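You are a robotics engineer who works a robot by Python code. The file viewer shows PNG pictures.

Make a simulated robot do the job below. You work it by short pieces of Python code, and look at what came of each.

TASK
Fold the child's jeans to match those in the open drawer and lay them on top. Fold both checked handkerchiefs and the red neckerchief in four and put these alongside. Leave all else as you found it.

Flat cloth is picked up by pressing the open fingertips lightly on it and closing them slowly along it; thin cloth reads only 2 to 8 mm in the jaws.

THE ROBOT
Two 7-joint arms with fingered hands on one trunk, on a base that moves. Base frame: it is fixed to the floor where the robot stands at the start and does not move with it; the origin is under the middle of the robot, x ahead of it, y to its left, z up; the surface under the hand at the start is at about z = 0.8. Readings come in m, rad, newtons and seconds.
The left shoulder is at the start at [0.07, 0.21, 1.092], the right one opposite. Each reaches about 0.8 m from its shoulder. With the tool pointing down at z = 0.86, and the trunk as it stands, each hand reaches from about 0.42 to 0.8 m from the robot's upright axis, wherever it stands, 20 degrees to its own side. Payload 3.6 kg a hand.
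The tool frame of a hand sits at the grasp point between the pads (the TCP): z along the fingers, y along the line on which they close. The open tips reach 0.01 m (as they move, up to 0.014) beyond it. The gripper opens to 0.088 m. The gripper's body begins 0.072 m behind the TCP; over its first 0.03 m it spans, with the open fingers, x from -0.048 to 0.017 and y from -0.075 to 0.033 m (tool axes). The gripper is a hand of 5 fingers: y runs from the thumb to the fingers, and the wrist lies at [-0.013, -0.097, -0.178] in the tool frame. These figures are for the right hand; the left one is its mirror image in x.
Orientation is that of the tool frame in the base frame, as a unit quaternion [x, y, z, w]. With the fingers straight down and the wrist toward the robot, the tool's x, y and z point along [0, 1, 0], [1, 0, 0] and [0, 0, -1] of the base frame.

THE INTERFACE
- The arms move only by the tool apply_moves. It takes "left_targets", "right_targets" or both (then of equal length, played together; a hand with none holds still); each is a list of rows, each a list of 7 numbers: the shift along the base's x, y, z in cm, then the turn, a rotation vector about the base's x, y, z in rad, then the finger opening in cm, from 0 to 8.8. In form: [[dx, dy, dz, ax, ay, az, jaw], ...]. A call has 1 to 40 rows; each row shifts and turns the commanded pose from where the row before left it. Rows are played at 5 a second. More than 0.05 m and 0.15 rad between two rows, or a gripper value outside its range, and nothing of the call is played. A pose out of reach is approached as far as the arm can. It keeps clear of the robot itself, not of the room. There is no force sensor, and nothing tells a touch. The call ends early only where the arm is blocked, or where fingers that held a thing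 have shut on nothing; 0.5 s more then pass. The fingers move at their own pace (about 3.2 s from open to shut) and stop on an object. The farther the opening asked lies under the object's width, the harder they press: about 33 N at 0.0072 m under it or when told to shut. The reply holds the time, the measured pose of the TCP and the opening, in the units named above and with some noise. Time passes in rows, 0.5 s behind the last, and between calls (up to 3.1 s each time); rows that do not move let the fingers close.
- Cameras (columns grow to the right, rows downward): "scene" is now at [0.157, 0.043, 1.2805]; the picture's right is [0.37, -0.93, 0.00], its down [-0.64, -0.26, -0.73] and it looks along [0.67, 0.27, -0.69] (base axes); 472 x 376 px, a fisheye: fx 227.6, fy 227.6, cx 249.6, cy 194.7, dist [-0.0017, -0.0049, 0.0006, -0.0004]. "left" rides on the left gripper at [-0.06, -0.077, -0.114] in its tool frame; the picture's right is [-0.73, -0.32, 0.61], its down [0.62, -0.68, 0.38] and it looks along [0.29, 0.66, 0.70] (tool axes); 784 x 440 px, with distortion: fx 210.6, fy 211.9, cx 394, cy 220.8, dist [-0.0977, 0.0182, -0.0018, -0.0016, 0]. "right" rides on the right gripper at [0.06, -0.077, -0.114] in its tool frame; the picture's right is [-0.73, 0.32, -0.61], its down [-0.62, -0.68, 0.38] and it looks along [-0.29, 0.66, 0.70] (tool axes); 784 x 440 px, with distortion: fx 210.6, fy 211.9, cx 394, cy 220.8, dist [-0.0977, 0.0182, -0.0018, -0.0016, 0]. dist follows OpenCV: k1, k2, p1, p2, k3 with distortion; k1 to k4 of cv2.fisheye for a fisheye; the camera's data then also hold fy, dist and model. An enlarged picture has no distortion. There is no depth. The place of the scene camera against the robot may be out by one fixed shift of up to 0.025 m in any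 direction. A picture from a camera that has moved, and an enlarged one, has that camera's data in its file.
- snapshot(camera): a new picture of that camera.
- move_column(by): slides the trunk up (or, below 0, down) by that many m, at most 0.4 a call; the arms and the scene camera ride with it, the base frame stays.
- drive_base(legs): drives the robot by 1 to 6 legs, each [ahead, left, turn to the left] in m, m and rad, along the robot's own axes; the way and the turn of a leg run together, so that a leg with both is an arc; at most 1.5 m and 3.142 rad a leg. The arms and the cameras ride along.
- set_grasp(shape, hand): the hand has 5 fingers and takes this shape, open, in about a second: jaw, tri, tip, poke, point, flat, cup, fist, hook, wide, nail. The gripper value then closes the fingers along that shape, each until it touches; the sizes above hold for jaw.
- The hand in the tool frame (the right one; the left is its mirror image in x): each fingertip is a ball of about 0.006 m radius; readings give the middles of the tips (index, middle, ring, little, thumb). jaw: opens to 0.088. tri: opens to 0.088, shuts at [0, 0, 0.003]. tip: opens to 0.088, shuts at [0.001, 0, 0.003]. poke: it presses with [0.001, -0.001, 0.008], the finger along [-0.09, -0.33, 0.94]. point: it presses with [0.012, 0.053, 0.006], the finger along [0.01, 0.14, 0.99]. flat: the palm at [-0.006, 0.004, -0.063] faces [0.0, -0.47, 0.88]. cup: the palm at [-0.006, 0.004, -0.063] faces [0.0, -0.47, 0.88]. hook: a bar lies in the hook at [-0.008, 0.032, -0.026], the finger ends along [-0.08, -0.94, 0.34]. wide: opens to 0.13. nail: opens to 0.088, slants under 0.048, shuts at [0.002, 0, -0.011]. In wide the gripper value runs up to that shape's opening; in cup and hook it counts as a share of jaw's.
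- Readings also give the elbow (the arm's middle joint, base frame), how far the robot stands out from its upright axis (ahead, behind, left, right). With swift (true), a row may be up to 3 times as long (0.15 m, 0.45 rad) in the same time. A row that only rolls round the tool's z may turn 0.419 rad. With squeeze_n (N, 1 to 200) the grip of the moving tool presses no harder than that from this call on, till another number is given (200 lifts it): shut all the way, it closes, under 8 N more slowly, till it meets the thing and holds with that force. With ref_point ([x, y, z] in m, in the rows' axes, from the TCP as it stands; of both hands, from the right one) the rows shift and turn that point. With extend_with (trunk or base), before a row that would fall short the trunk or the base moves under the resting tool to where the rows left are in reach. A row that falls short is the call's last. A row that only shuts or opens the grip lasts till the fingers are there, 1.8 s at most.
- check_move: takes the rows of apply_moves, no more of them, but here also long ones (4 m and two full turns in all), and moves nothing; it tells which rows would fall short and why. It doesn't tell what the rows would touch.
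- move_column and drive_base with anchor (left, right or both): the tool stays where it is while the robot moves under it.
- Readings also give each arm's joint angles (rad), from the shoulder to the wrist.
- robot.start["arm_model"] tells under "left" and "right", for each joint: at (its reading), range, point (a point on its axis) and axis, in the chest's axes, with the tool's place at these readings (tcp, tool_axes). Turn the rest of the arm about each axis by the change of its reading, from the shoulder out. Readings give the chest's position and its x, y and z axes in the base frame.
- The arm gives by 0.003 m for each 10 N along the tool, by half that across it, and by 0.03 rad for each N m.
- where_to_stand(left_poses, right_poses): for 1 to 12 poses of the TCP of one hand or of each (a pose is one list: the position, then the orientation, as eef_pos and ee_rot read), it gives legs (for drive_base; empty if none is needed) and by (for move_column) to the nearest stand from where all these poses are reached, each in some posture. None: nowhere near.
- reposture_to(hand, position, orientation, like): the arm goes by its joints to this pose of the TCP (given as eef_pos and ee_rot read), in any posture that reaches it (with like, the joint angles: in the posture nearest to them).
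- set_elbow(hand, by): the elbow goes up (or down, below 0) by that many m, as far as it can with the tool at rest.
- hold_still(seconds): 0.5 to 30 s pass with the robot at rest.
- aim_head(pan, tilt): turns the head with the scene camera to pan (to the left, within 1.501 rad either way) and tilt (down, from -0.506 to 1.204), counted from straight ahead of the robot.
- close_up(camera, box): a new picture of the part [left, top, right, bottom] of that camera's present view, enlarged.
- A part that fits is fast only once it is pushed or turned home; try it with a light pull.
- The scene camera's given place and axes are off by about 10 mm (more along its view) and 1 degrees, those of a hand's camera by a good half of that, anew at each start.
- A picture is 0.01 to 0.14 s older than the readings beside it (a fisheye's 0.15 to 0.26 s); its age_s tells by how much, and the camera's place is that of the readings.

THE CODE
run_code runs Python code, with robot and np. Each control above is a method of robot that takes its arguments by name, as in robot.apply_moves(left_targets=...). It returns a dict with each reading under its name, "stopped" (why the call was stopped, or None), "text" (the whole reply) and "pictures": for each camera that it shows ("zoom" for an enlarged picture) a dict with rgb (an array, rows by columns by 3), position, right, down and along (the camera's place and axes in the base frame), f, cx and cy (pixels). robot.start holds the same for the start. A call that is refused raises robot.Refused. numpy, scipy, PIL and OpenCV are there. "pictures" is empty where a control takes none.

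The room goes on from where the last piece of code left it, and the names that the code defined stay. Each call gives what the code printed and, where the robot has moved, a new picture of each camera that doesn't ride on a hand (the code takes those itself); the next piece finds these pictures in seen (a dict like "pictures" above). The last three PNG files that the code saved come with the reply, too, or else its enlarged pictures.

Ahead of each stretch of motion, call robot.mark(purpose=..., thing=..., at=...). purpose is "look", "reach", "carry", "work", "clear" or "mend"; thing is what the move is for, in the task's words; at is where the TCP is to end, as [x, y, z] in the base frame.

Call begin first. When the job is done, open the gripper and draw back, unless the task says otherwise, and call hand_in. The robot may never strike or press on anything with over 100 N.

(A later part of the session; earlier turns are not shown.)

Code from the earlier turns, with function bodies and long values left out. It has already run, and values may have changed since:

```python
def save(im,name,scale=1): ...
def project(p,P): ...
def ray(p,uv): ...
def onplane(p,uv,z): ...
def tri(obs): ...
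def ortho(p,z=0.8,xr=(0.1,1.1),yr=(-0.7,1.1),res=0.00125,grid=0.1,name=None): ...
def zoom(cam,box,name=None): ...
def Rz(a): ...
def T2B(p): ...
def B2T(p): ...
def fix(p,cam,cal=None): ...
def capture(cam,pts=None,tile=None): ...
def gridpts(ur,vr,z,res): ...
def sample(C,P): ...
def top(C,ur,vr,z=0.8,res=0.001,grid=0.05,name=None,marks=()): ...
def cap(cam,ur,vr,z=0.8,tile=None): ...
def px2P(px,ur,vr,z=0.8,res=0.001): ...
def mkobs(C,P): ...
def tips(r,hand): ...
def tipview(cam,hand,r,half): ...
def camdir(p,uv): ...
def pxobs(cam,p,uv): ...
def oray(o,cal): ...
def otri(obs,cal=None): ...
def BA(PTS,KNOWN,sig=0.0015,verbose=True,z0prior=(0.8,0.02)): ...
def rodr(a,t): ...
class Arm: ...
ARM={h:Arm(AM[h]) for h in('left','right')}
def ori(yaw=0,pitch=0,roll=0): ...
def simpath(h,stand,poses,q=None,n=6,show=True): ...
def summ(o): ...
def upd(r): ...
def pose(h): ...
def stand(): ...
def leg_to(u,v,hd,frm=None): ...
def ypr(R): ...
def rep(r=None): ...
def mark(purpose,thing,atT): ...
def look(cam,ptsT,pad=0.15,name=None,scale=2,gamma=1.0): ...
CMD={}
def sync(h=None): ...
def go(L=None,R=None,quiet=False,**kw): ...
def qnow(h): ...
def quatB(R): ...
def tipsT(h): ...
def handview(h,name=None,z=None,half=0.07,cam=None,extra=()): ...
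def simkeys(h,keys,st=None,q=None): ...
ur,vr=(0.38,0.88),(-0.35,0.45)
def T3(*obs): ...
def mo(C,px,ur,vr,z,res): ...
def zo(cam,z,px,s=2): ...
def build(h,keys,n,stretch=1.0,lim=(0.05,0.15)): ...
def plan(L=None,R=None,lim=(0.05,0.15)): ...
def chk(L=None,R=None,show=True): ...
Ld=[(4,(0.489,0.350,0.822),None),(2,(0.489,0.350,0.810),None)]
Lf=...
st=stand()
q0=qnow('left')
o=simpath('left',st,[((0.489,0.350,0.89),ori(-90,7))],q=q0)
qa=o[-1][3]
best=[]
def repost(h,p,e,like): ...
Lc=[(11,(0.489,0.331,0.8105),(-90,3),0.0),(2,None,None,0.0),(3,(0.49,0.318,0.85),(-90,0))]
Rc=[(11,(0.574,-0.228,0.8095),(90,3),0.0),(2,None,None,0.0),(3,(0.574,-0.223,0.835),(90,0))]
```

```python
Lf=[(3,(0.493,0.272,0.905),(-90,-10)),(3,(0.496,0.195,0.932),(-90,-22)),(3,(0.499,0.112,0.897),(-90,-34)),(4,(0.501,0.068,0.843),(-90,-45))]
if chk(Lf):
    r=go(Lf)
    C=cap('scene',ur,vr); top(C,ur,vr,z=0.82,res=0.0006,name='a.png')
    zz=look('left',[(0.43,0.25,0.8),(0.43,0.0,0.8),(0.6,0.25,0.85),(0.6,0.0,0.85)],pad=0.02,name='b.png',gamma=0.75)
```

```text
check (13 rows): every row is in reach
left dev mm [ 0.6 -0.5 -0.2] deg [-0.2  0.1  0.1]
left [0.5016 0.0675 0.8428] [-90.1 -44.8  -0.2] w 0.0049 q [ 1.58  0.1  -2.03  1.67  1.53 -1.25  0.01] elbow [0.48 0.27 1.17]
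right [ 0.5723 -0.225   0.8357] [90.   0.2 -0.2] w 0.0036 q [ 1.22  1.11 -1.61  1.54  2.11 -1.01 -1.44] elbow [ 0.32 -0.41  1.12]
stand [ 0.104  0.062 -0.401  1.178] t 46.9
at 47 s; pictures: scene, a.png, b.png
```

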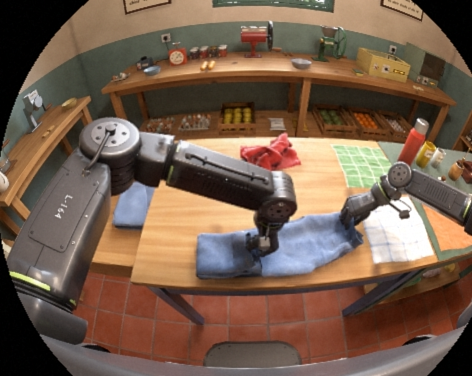

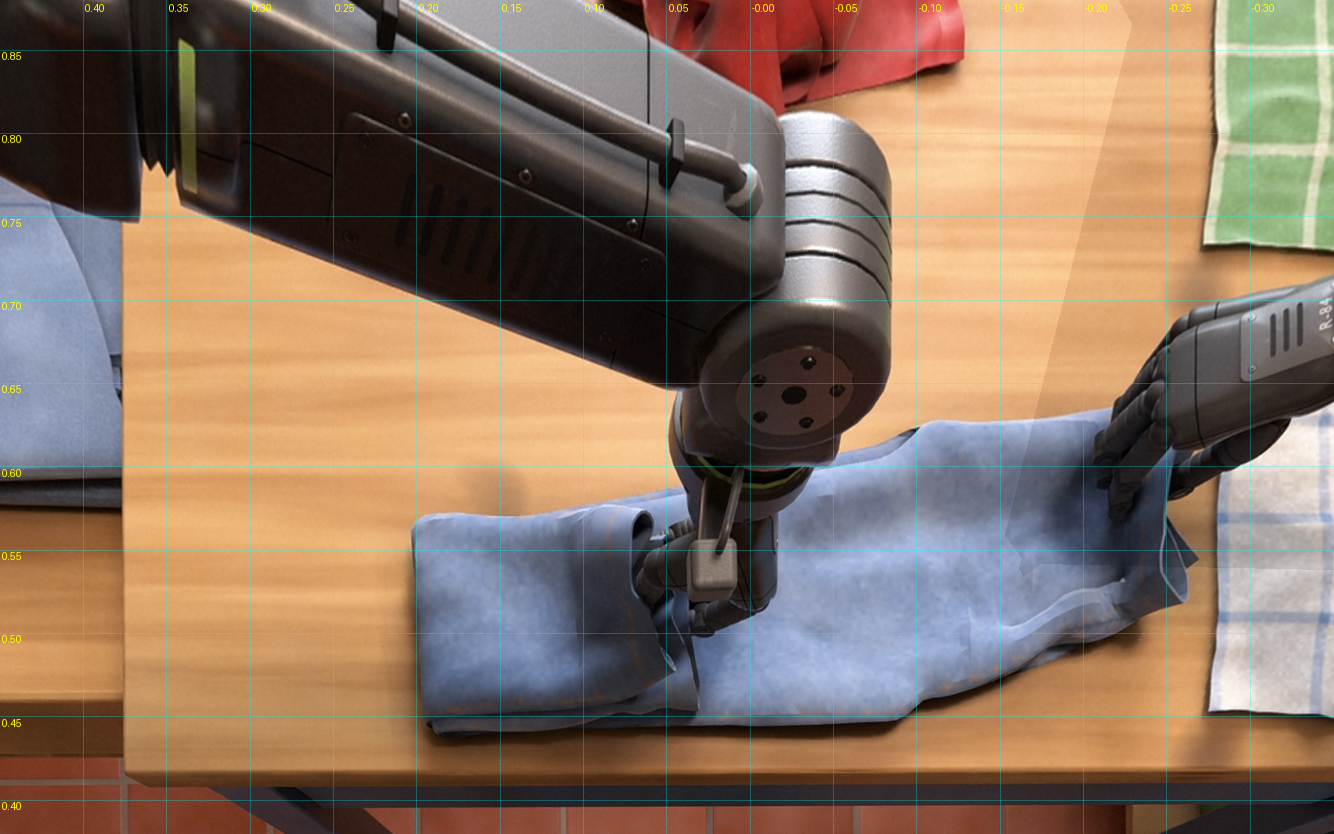

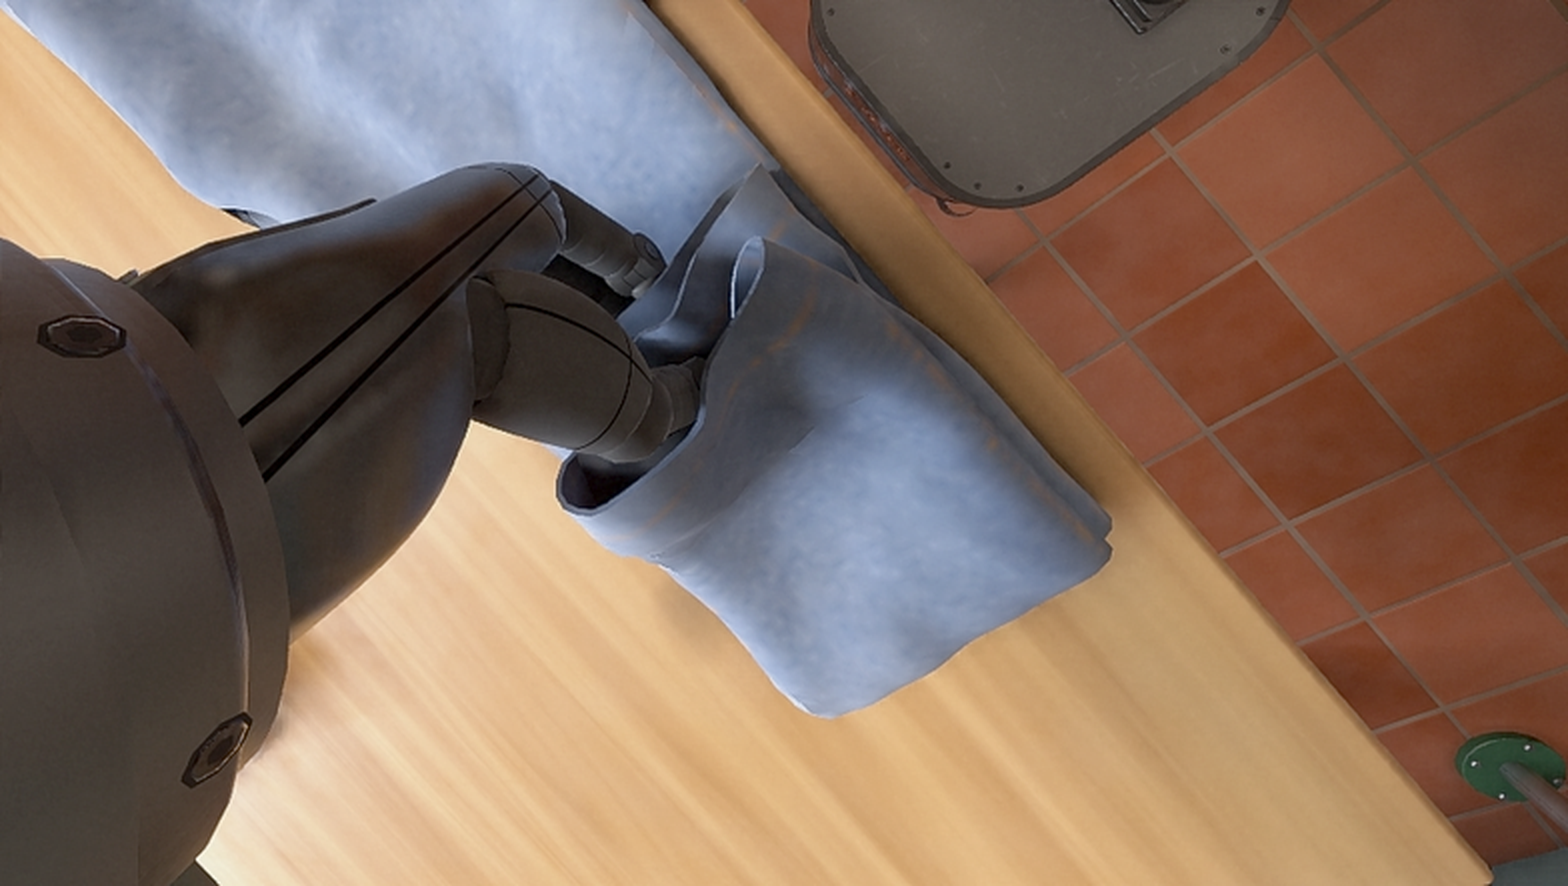

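```python
Lr=[(5,(0.501,0.048,0.843),None,0.025),(3,(0.502,0.025,0.89),(-85,-42),0.035),(5,(0.52,0.17,0.97),(-45,-35),0.055),(8,(0.53,0.36,0.95),(20,-35),0.075)]
Rf=[(9,None,None),(3,(0.574,-0.17,0.925),(90,-10)),(3,(0.573,-0.06,0.985),(90,-22)),(3,(0.571,0.07,0.965),(90,-34)),(3,(0.569,0.145,0.90),(90,-42)),(3,(0.568,0.17,0.862),(90,-45))]
chk(Lr,Rf)
oL=simkeys('left',Lr); oR=simkeys('right',Rf)
print()
for st in [stand(),(0.06,0.0,0,1.18),(0.06,0.06,15,1.18),(0.10,-0.02,15,1.18)]:
    print(np.round(st,2))
    a=simpath('left',st,[((0.52,0.30,0.92),ori(60,-35)),((0.52,0.18,0.83),ori(85,-35)),((0.52,0.18,0.92),ori(85,-35))],q=oL[-1][3])
    b=simpath('right',st,[((0.55,0.1,0.95),ori(90,0)),((0.53,-0.01,0.83),ori(90,30)),((0.53,-0.01,0.92),ori(90,30))],q=oR[-1][3])
```

```text
check (28 rows): every row is in reach
left [0.501 0.048 0.843] err 0.000 worst 0.000 margin 0.27 j6 [ 1.66 -0.02 -2.13  1.58  1.67 -1.15 -0.02] elbow [0.48 0.24 1.19]
left [0.502 0.025 0.89 ] err 0.000 worst 0.000 margin 0.27 j6 [ 1.77 -0.03 -2.08  1.59  1.79 -1.15  0.03] elbow [0.48 0.23 1.22]
left [0.52 0.17 0.97] err 0.000 worst 0.000 margin 0.30 j6 [ 2.02  0.55 -2.14  1.94  1.82 -1.12  0.45] elbow [0.43 0.41 1.28]
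left [0.53 0.36 0.95] err 0.000 worst 0.000 margin 0.15 j6 [ 2.05  1.14 -2.25  1.92  1.65 -1.27  1.06] elbow [0.31 0.54 1.23]
right [ 0.574 -0.223  0.835] err 0.000 worst 0.000 margin 0.37 j6 [ 1.19  1.08 -1.56  1.49  2.1  -1.04 -1.44] elbow [ 0.33 -0.41  1.11]
right [ 0.574 -0.17   0.925] err 0.000 worst 0.000 margin 0.28 j6 [ 1.5   1.03 -1.67  1.74  1.9  -1.13 -0.98] elbow [ 0.35 -0.4   1.16]
right [ 0.573 -0.06   0.985] err 0.000 worst 0.000 margin 0.26 j6 [ 1.83  0.67 -1.89  1.78  1.88 -1.15 -0.55] elbow [ 0.42 -0.32  1.24]
right [0.571 0.07  0.965] err 0.000 worst 0.000 margin 0.26 j6 [ 1.88  0.12 -2.02  1.5   1.95 -1.16 -0.34] elbow [ 0.47 -0.16  1.26]
right [0.569 0.145 0.9  ] err 0.000 worst 0.000 margin 0.16 j2 [ 1.7  -0.24 -2.08  1.09  1.92 -1.25 -0.34] elbow [ 0.46 -0.05  1.2 ]
right [0.568 0.17  0.862] err 0.000 worst 0.000 margin 0.02 j2 [ 1.53 -0.38 -2.07  0.83  1.82 -1.33 -0.39] elbow [ 0.45 -0.01  1.15]

[ 0.1   0.06 -0.4   1.18]
left [0.52 0.3  0.92] err 0.000 worst 0.000 margin 0.18 j6 [ 1.93  1.08 -2.21  2.07  1.54 -1.23  2.  ] elbow [0.34 0.53 1.22]
left [0.52 0.18 0.83] err 0.000 worst 0.000 margin 0.17 j7 [ 1.58  0.7  -2.09  2.    1.34 -1.14  2.84] elbow [0.42 0.45 1.17]
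left [0.52 0.18 0.92] err 0.000 worst 0.000 margin 0.20 j7 [ 1.88  0.72 -2.14  2.1   1.59 -1.18  2.8 ] elbow [0.41 0.45 1.24]
right [0.55 0.1  0.95] err 0.000 worst 0.000 margin 0.62 j6 [ 1.58  0.47 -1.74  1.77  1.78 -0.79 -0.39] elbow [ 0.46 -0.27  1.18]
right [ 0.53 -0.01  0.83] err 0.000 worst 0.000 margin 0.58 j5 [ 0.77  0.85 -1.26  1.67  2.28 -0.75 -1.52] elbow [ 0.33 -0.36  1.02]
right [ 0.53 -0.01  0.92] err 0.000 worst 0.000 margin 0.61 j6 [ 0.82  0.93 -1.11  1.86  2.15 -0.8  -1.2 ] elbow [ 0.33 -0.38  1.05]
[0.06 0.   0.   1.18]
left [0.52 0.3  0.92] err 0.000 worst 0.000 margin 0.18 j6 [ 1.9   1.1  -2.18  1.81  1.61 -1.23  1.72] elbow [0.29 0.47 1.22]
left [0.52 0.18 0.83] err 0.000 worst 0.000 margin 0.30 j6 [ 1.58  0.8  -2.08  1.83  1.42 -1.11  2.55] elbow [0.36 0.41 1.17]
left [0.52 0.18 0.92] err 0.000 worst 0.000 margin 0.20 j6 [ 1.86  0.84 -2.14  1.94  1.61 -1.21  2.52] elbow [0.35 0.42 1.23]
right [0.55 0.1  0.95] err 0.000 worst 0.000 margin 0.56 j6 [ 1.53  0.24 -1.69  1.44  1.84 -0.85 -0.49] elbow [ 0.43 -0.26  1.17]
right [ 0.53 -0.01  0.83] err 0.000 worst 0.000 margin 0.64 j6 [ 0.81  0.62 -1.22  1.47  2.17 -0.77 -1.42] elbow [ 0.33 -0.37  1.01]
right [ 0.53 -0.01  0.92] err 0.000 worst 0.000 margin 0.60 j6 [ 0.9   0.69 -1.13  1.67  2.05 -0.81 -1.12] elbow [ 0.33 -0.39  1.03]
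[ 0.06  0.06 15.    1.18]
left [0.52 0.3  0.92] err 0.000 worst 0.000 margin 0.26 j6 [ 1.82  0.53 -2.12  1.61  1.75 -1.15  1.77] elbow [0.3  0.48 1.23]
left [0.52 0.18 0.83] err 0.000 worst 0.000 margin 0.34 j6 [ 1.6   0.24 -2.11  1.54  1.6  -1.07  2.52] elbow [0.35 0.4  1.18]
left [0.52 0.18 0.92] err 0.000 worst 0.000 margin 0.28 j6 [ 1.83  0.26 -2.1   1.65  1.79 -1.14  2.49] elbow [0.34 0.41 1.24]
right [0.55 0.1  0.95] err 0.000 worst 0.000 margin 0.64 j6 [ 1.61  0.82 -1.79  1.85  1.78 -0.77 -0.4 ] elbow [ 0.46 -0.26  1.18]
right [ 0.53 -0.01  0.83] err 0.000 worst 0.000 margin 0.31 j5 [ 0.62  1.13 -1.15  1.69  2.55 -0.68 -1.72] elbow [ 0.34 -0.36  1.06]
right [ 0.53 -0.01  0.92] err 0.000 worst 0.000 margin 0.51 j5 [ 0.55  1.23 -0.87  1.89  2.35 -0.74 -1.37] elbow [ 0.33 -0.38  1.08]
[ 0.1  -0.02 15.    1.18]
left [0.52 0.3  0.92] err 0.000 worst 0.000 margin 0.24 j6 [ 1.85  0.79 -2.15  1.73  1.68 -1.17  1.65] elbow [0.28 0.45 1.23]
left [0.52 0.18 0.83] err 0.000 worst 0.000 margin 0.33 j6 [ 1.6   0.52 -2.1   1.76  1.47 -1.09  2.48] elbow [0.35 0.4  1.18]
left [0.52 0.18 0.92] err 0.000 worst 0.000 margin 0.26 j6 [ 1.85  0.55 -2.12  1.87  1.68 -1.16  2.45] elbow [0.33 0.4  1.24]
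right [0.55 0.1  0.95] err 0.000 worst 0.000 margin 0.66 j4 [ 1.63  0.59 -1.81  1.86  1.61 -0.71 -0.08] elbow [ 0.52 -0.28  1.19]
right [ 0.53 -0.01  0.83] err 0.000 worst 0.000 margin 0.57 j5 [ 0.65  1.02 -1.24  1.85  2.29 -0.44 -1.46] elbow [ 0.4  -0.42  1.04]
right [ 0.53 -0.01  0.92] err 0.000 worst 0.000 margin 0.46 j4 [ 0.78  1.13 -1.17  2.06  2.08 -0.48 -1.06] elbow [ 0.4  -0.43  1.08]
at 47 s; pictures: scene
```

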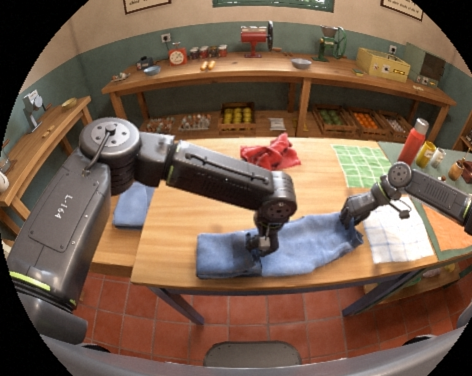

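```python
mark('clear',"child's jeans",(0.53,0.36,0.95))
Lr=[(5,(0.501,0.05,0.842),None,0.025),(3,(0.502,0.02,0.885),(-88,-44),0.035),(5,(0.52,0.15,0.965),(-50,-35),0.055),(9,(0.53,0.37,0.95),(25,-33),0.08)]
if chk(Lr):
    r=go(Lr)
    C=cap('scene',ur,vr); top(C,ur,vr,z=0.82,res=0.0006,name='a.png')
    zz=look('left',[(0.43,0.25,0.8),(0.43,0.0,0.8),(0.6,0.25,0.85),(0.6,0.0,0.85)],pad=0.02,name='b.png',gamma=0.75)
```

```text
check (26 rows): every row is in reach
left dev mm [0.4 0.3 0.3] deg [-0.1  0.2 -0.2]
left [0.5304 0.3703 0.9503] [ 24.7 -33.2  -0.1] w 0.0809 q [ 2.12  1.19 -2.31  1.96  1.61 -1.26  1.14] elbow [0.3  0.55 1.23]
right [ 0.5723 -0.2242  0.836 ] [90.   0.1 -0.2] w 0.0036 q [ 1.22  1.11 -1.61  1.53  2.11 -1.02 -1.44] elbow [ 0.32 -0.41  1.12]
stand [ 0.104  0.062 -0.401  1.177] t 53.3
at 53 s; pictures: scene, a.png, b.png
```

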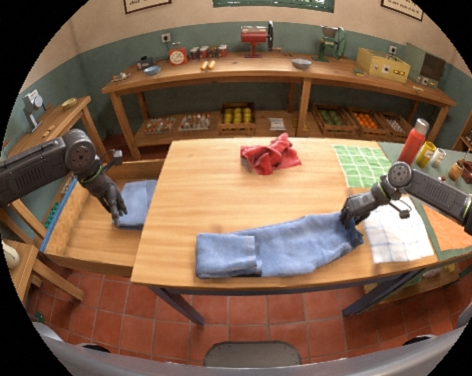

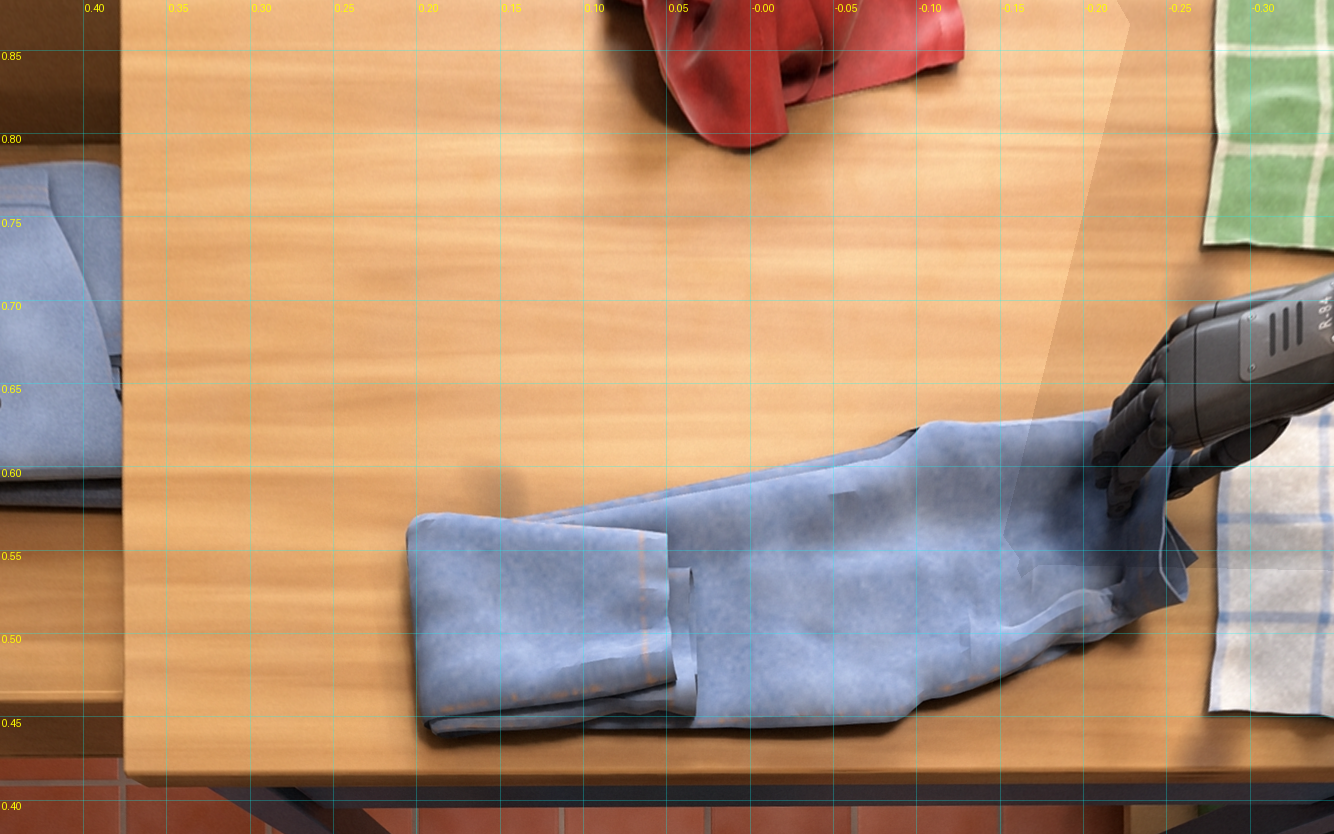

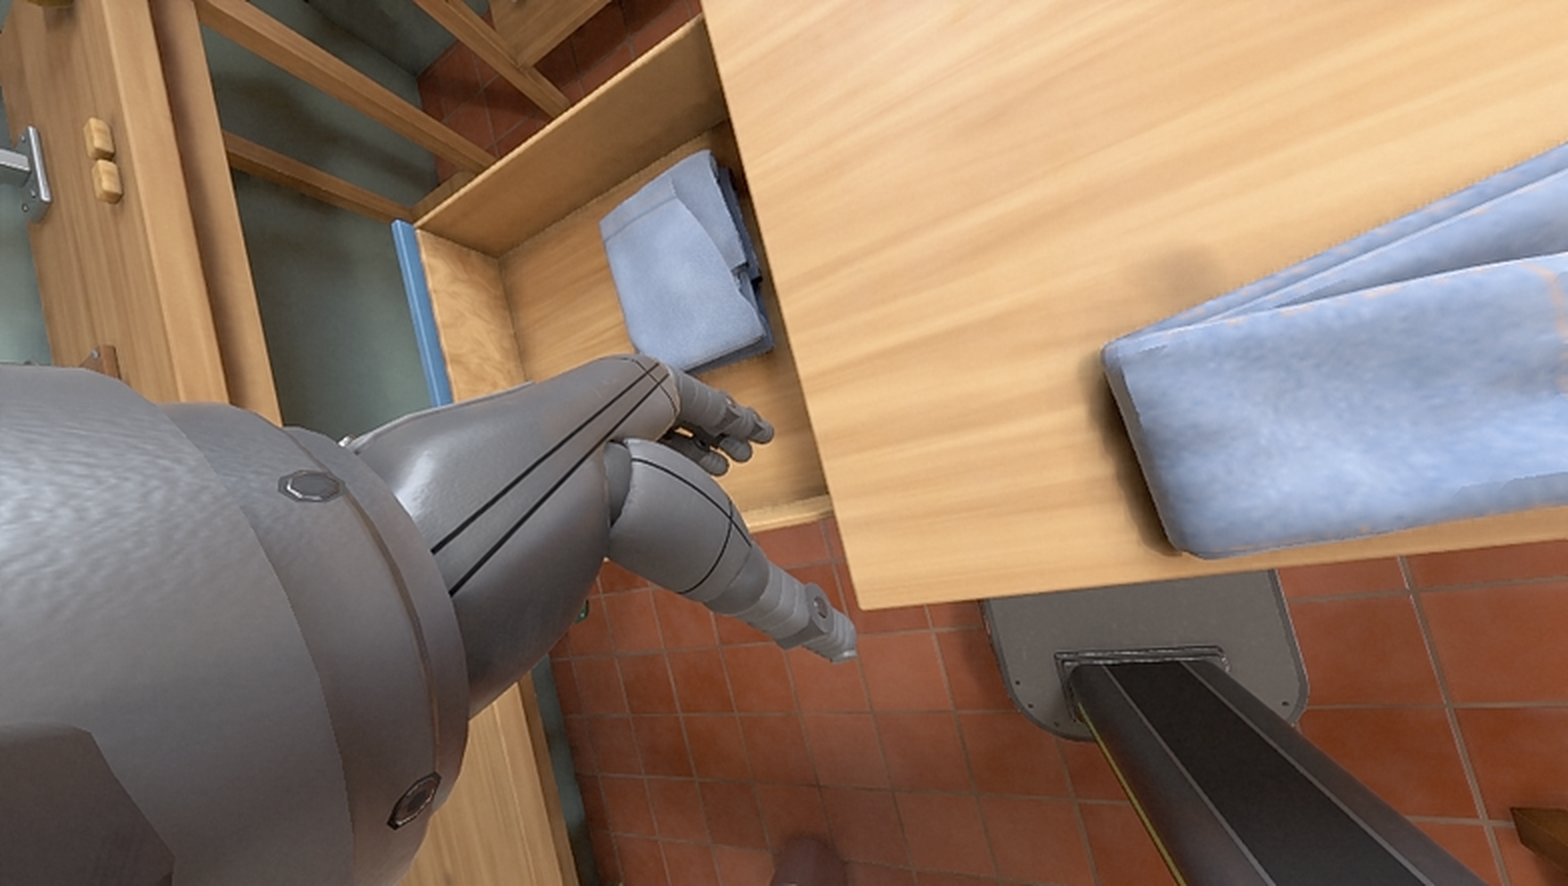

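```python
mark('work',"child's jeans",(0.568,0.172,0.858))
Rf=[(3,(0.574,-0.17,0.925),(90,-10)),(3,(0.573,-0.06,0.985),(90,-22)),(3,(0.571,0.07,0.965),(90,-32)),(3,(0.569,0.145,0.90),(90,-36)),(3,(0.568,0.17,0.858),(90,-38))]
if chk(None,Rf):
    r=go(None,Rf)
    C=cap('scene',ur,vr); top(C,ur,vr,z=0.83,res=0.0006,name='a.png')
    zz=look('right',[(0.43,0.22,0.8),(0.43,-0.05,0.8),(0.65,0.22,0.85),(0.65,-0.05,0.85)],pad=0.02,name='b.png',gamma=0.75)
    zz=look('left',[(0.43,0.25,0.8),(0.43,0.0,0.8),(0.65,0.25,0.85),(0.65,0.0,0.85)],pad=0.02,name='c.png',gamma=0.75)
```

```text
check (15 rows): every row is in reach
right dev mm [-1.2 -0.9  1.2] deg [ 0.1 -0.2 -0.1]
left [0.5305 0.3711 0.9501] [ 24.7 -33.2  -0.1] w 0.0809 q [ 2.12  1.19 -2.3   1.97  1.6  -1.27  1.15] elbow [0.3  0.55 1.23]
right [0.5668 0.1691 0.8592] [ 89.7 -37.9  -0.3] w 0.0034 q [ 1.44 -0.21 -1.81  1.06  1.55 -1.34 -0.29] elbow [ 0.46 -0.06  1.13]
stand [ 0.104  0.062 -0.401  1.177] t 57.4
at 57 s; pictures: scene, a.png, b.png, c.png
```

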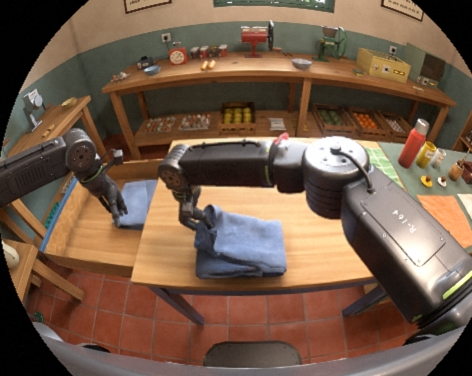

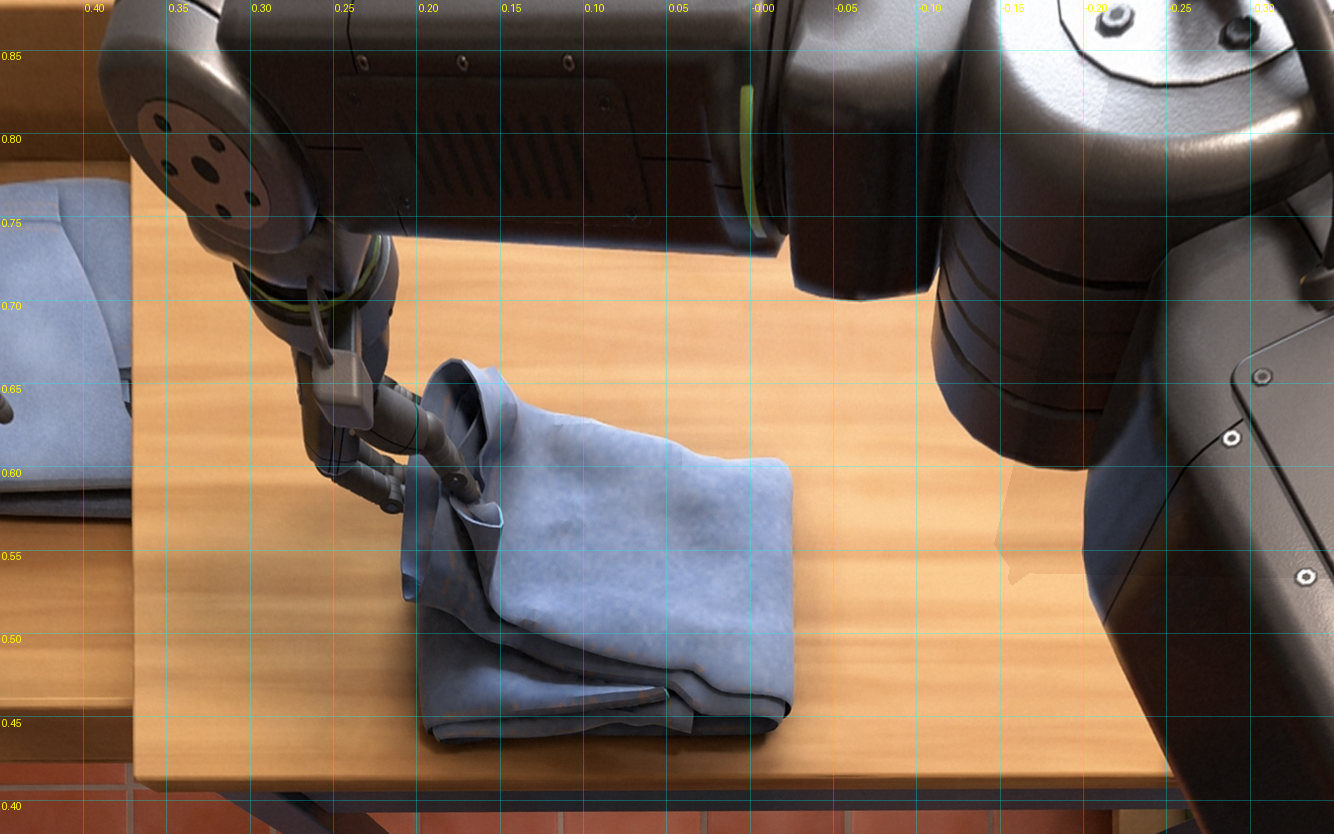

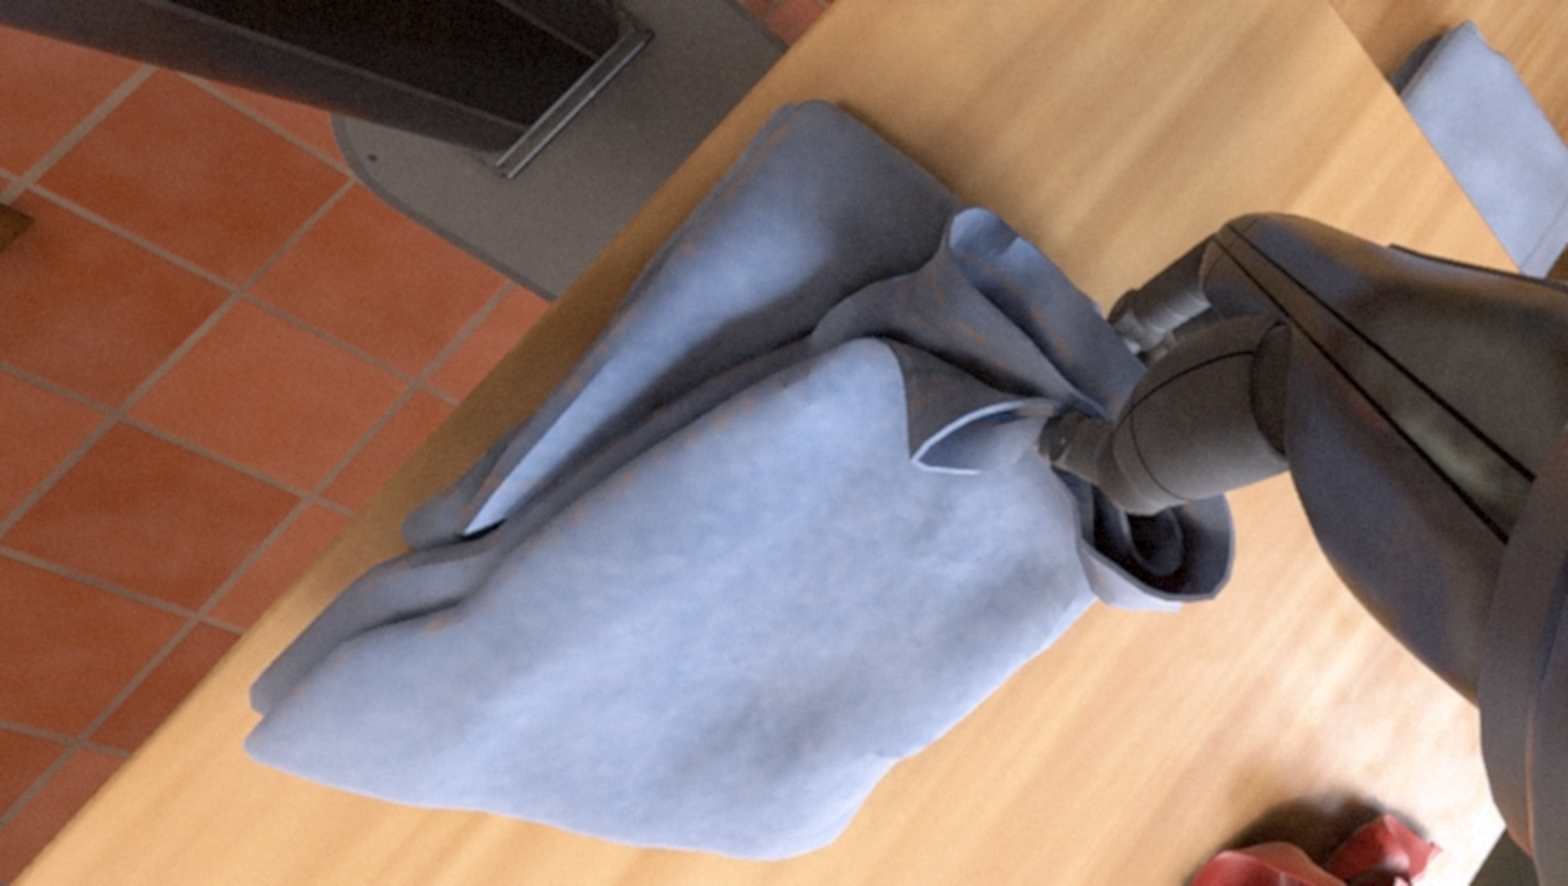

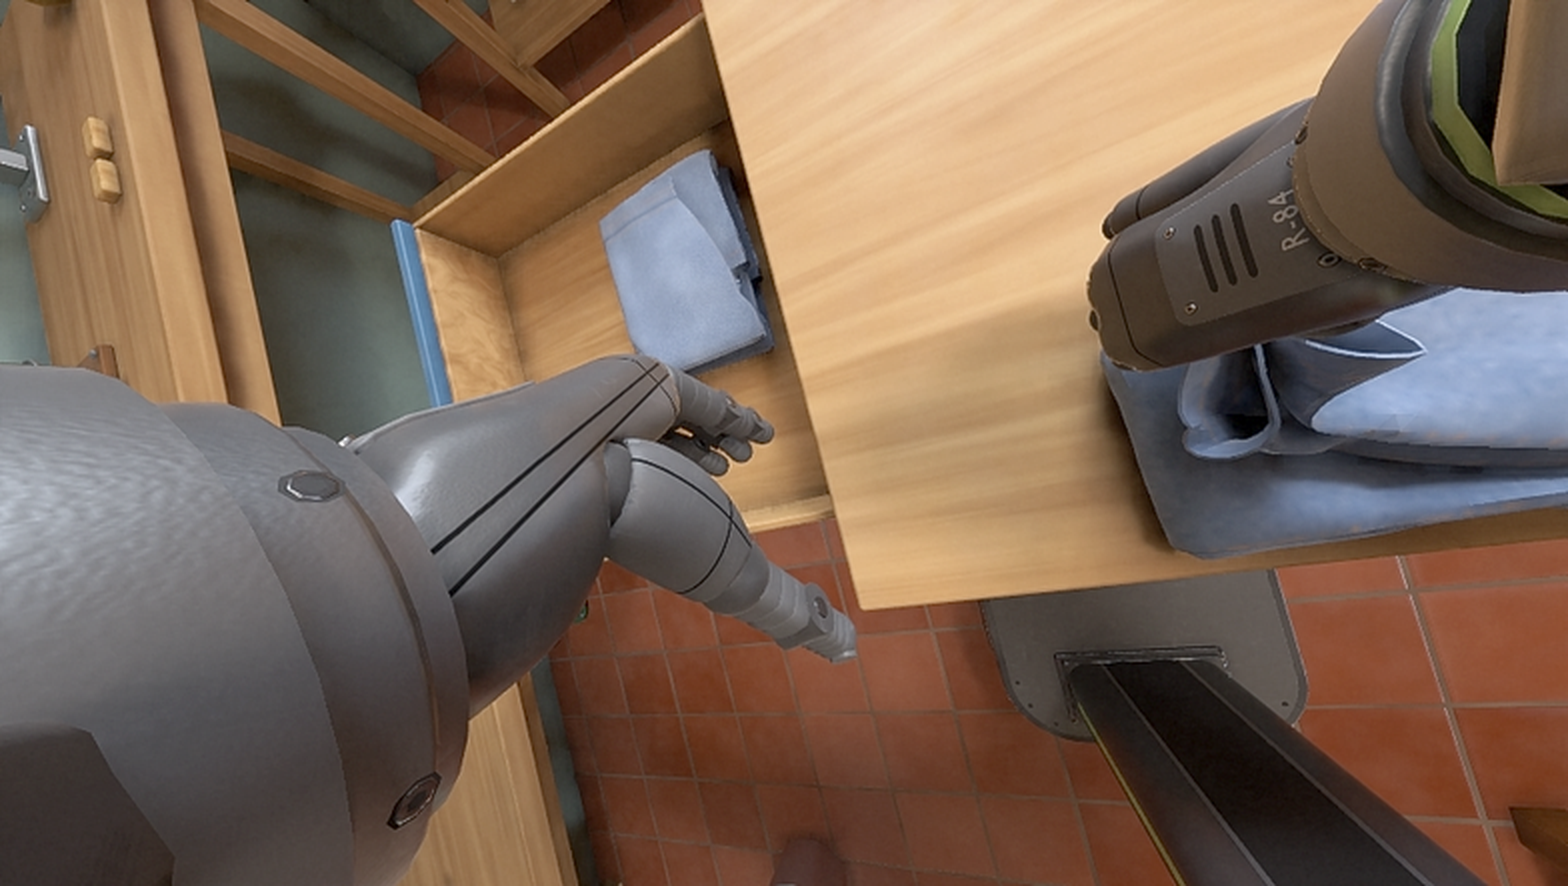

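```python
mark('clear',"child's jeans",(0.53,-0.02,0.89))
Rr=[(2,(0.560,0.174,0.85),(90,-34),0.0),(5,(0.560,0.197,0.85),(90,-24),0.025),(3,(0.560,0.222,0.848),(90,-15),0.035),(3,(0.558,0.215,0.905),(90,-10),0.048),(5,(0.545,0.06,0.94),(90,12),0.07),(5,(0.53,-0.02,0.90),(90,30),0.08)]
Lr=[(13,None,None),(10,(0.52,0.215,0.915),(82,-35),0.08)]
if chk(Lr,Rr):
    r=go(Lr,Rr)
    C=cap('scene',ur,vr); top(C,ur,vr,z=0.83,res=0.0006,name='a.png')
    zz=look('right',[(0.43,0.22,0.8),(0.43,-0.08,0.8),(0.65,0.22,0.85),(0.65,-0.08,0.85)],pad=0.02,name='b.png',gamma=0.75)
    zz=look('left',[(0.43,0.25,0.8),(0.43,0.0,0.8),(0.65,0.25,0.85),(0.65,0.0,0.85)],pad=0.02,name='c.png',gamma=0.75)
```

```text
check (23 rows): every row is in reach
left dev mm [0.5 0.2 0. ] deg [ 0.2 -0.1  0.1]
right dev mm [-1.5 -0.9  0.8] deg [ 0.1 -0.1 -0.5]
left [0.5205 0.2152 0.915 ] [ 82.  -34.8  -0.1] w 0.0809 q [ 1.96  0.81 -2.25  2.14  1.58 -1.14  2.68] elbow [0.39 0.48 1.25]
right [ 0.5285 -0.0209  0.9008] [89.6 30.1 -0.1] w 0.079 q [ 0.79  0.96 -1.13  1.86  2.19 -0.78 -1.28] elbow [ 0.32 -0.39  1.05]
stand [ 0.104  0.062 -0.401  1.177] t 63.3
at 63 s; pictures: scene, a.png, b.png, c.png
```

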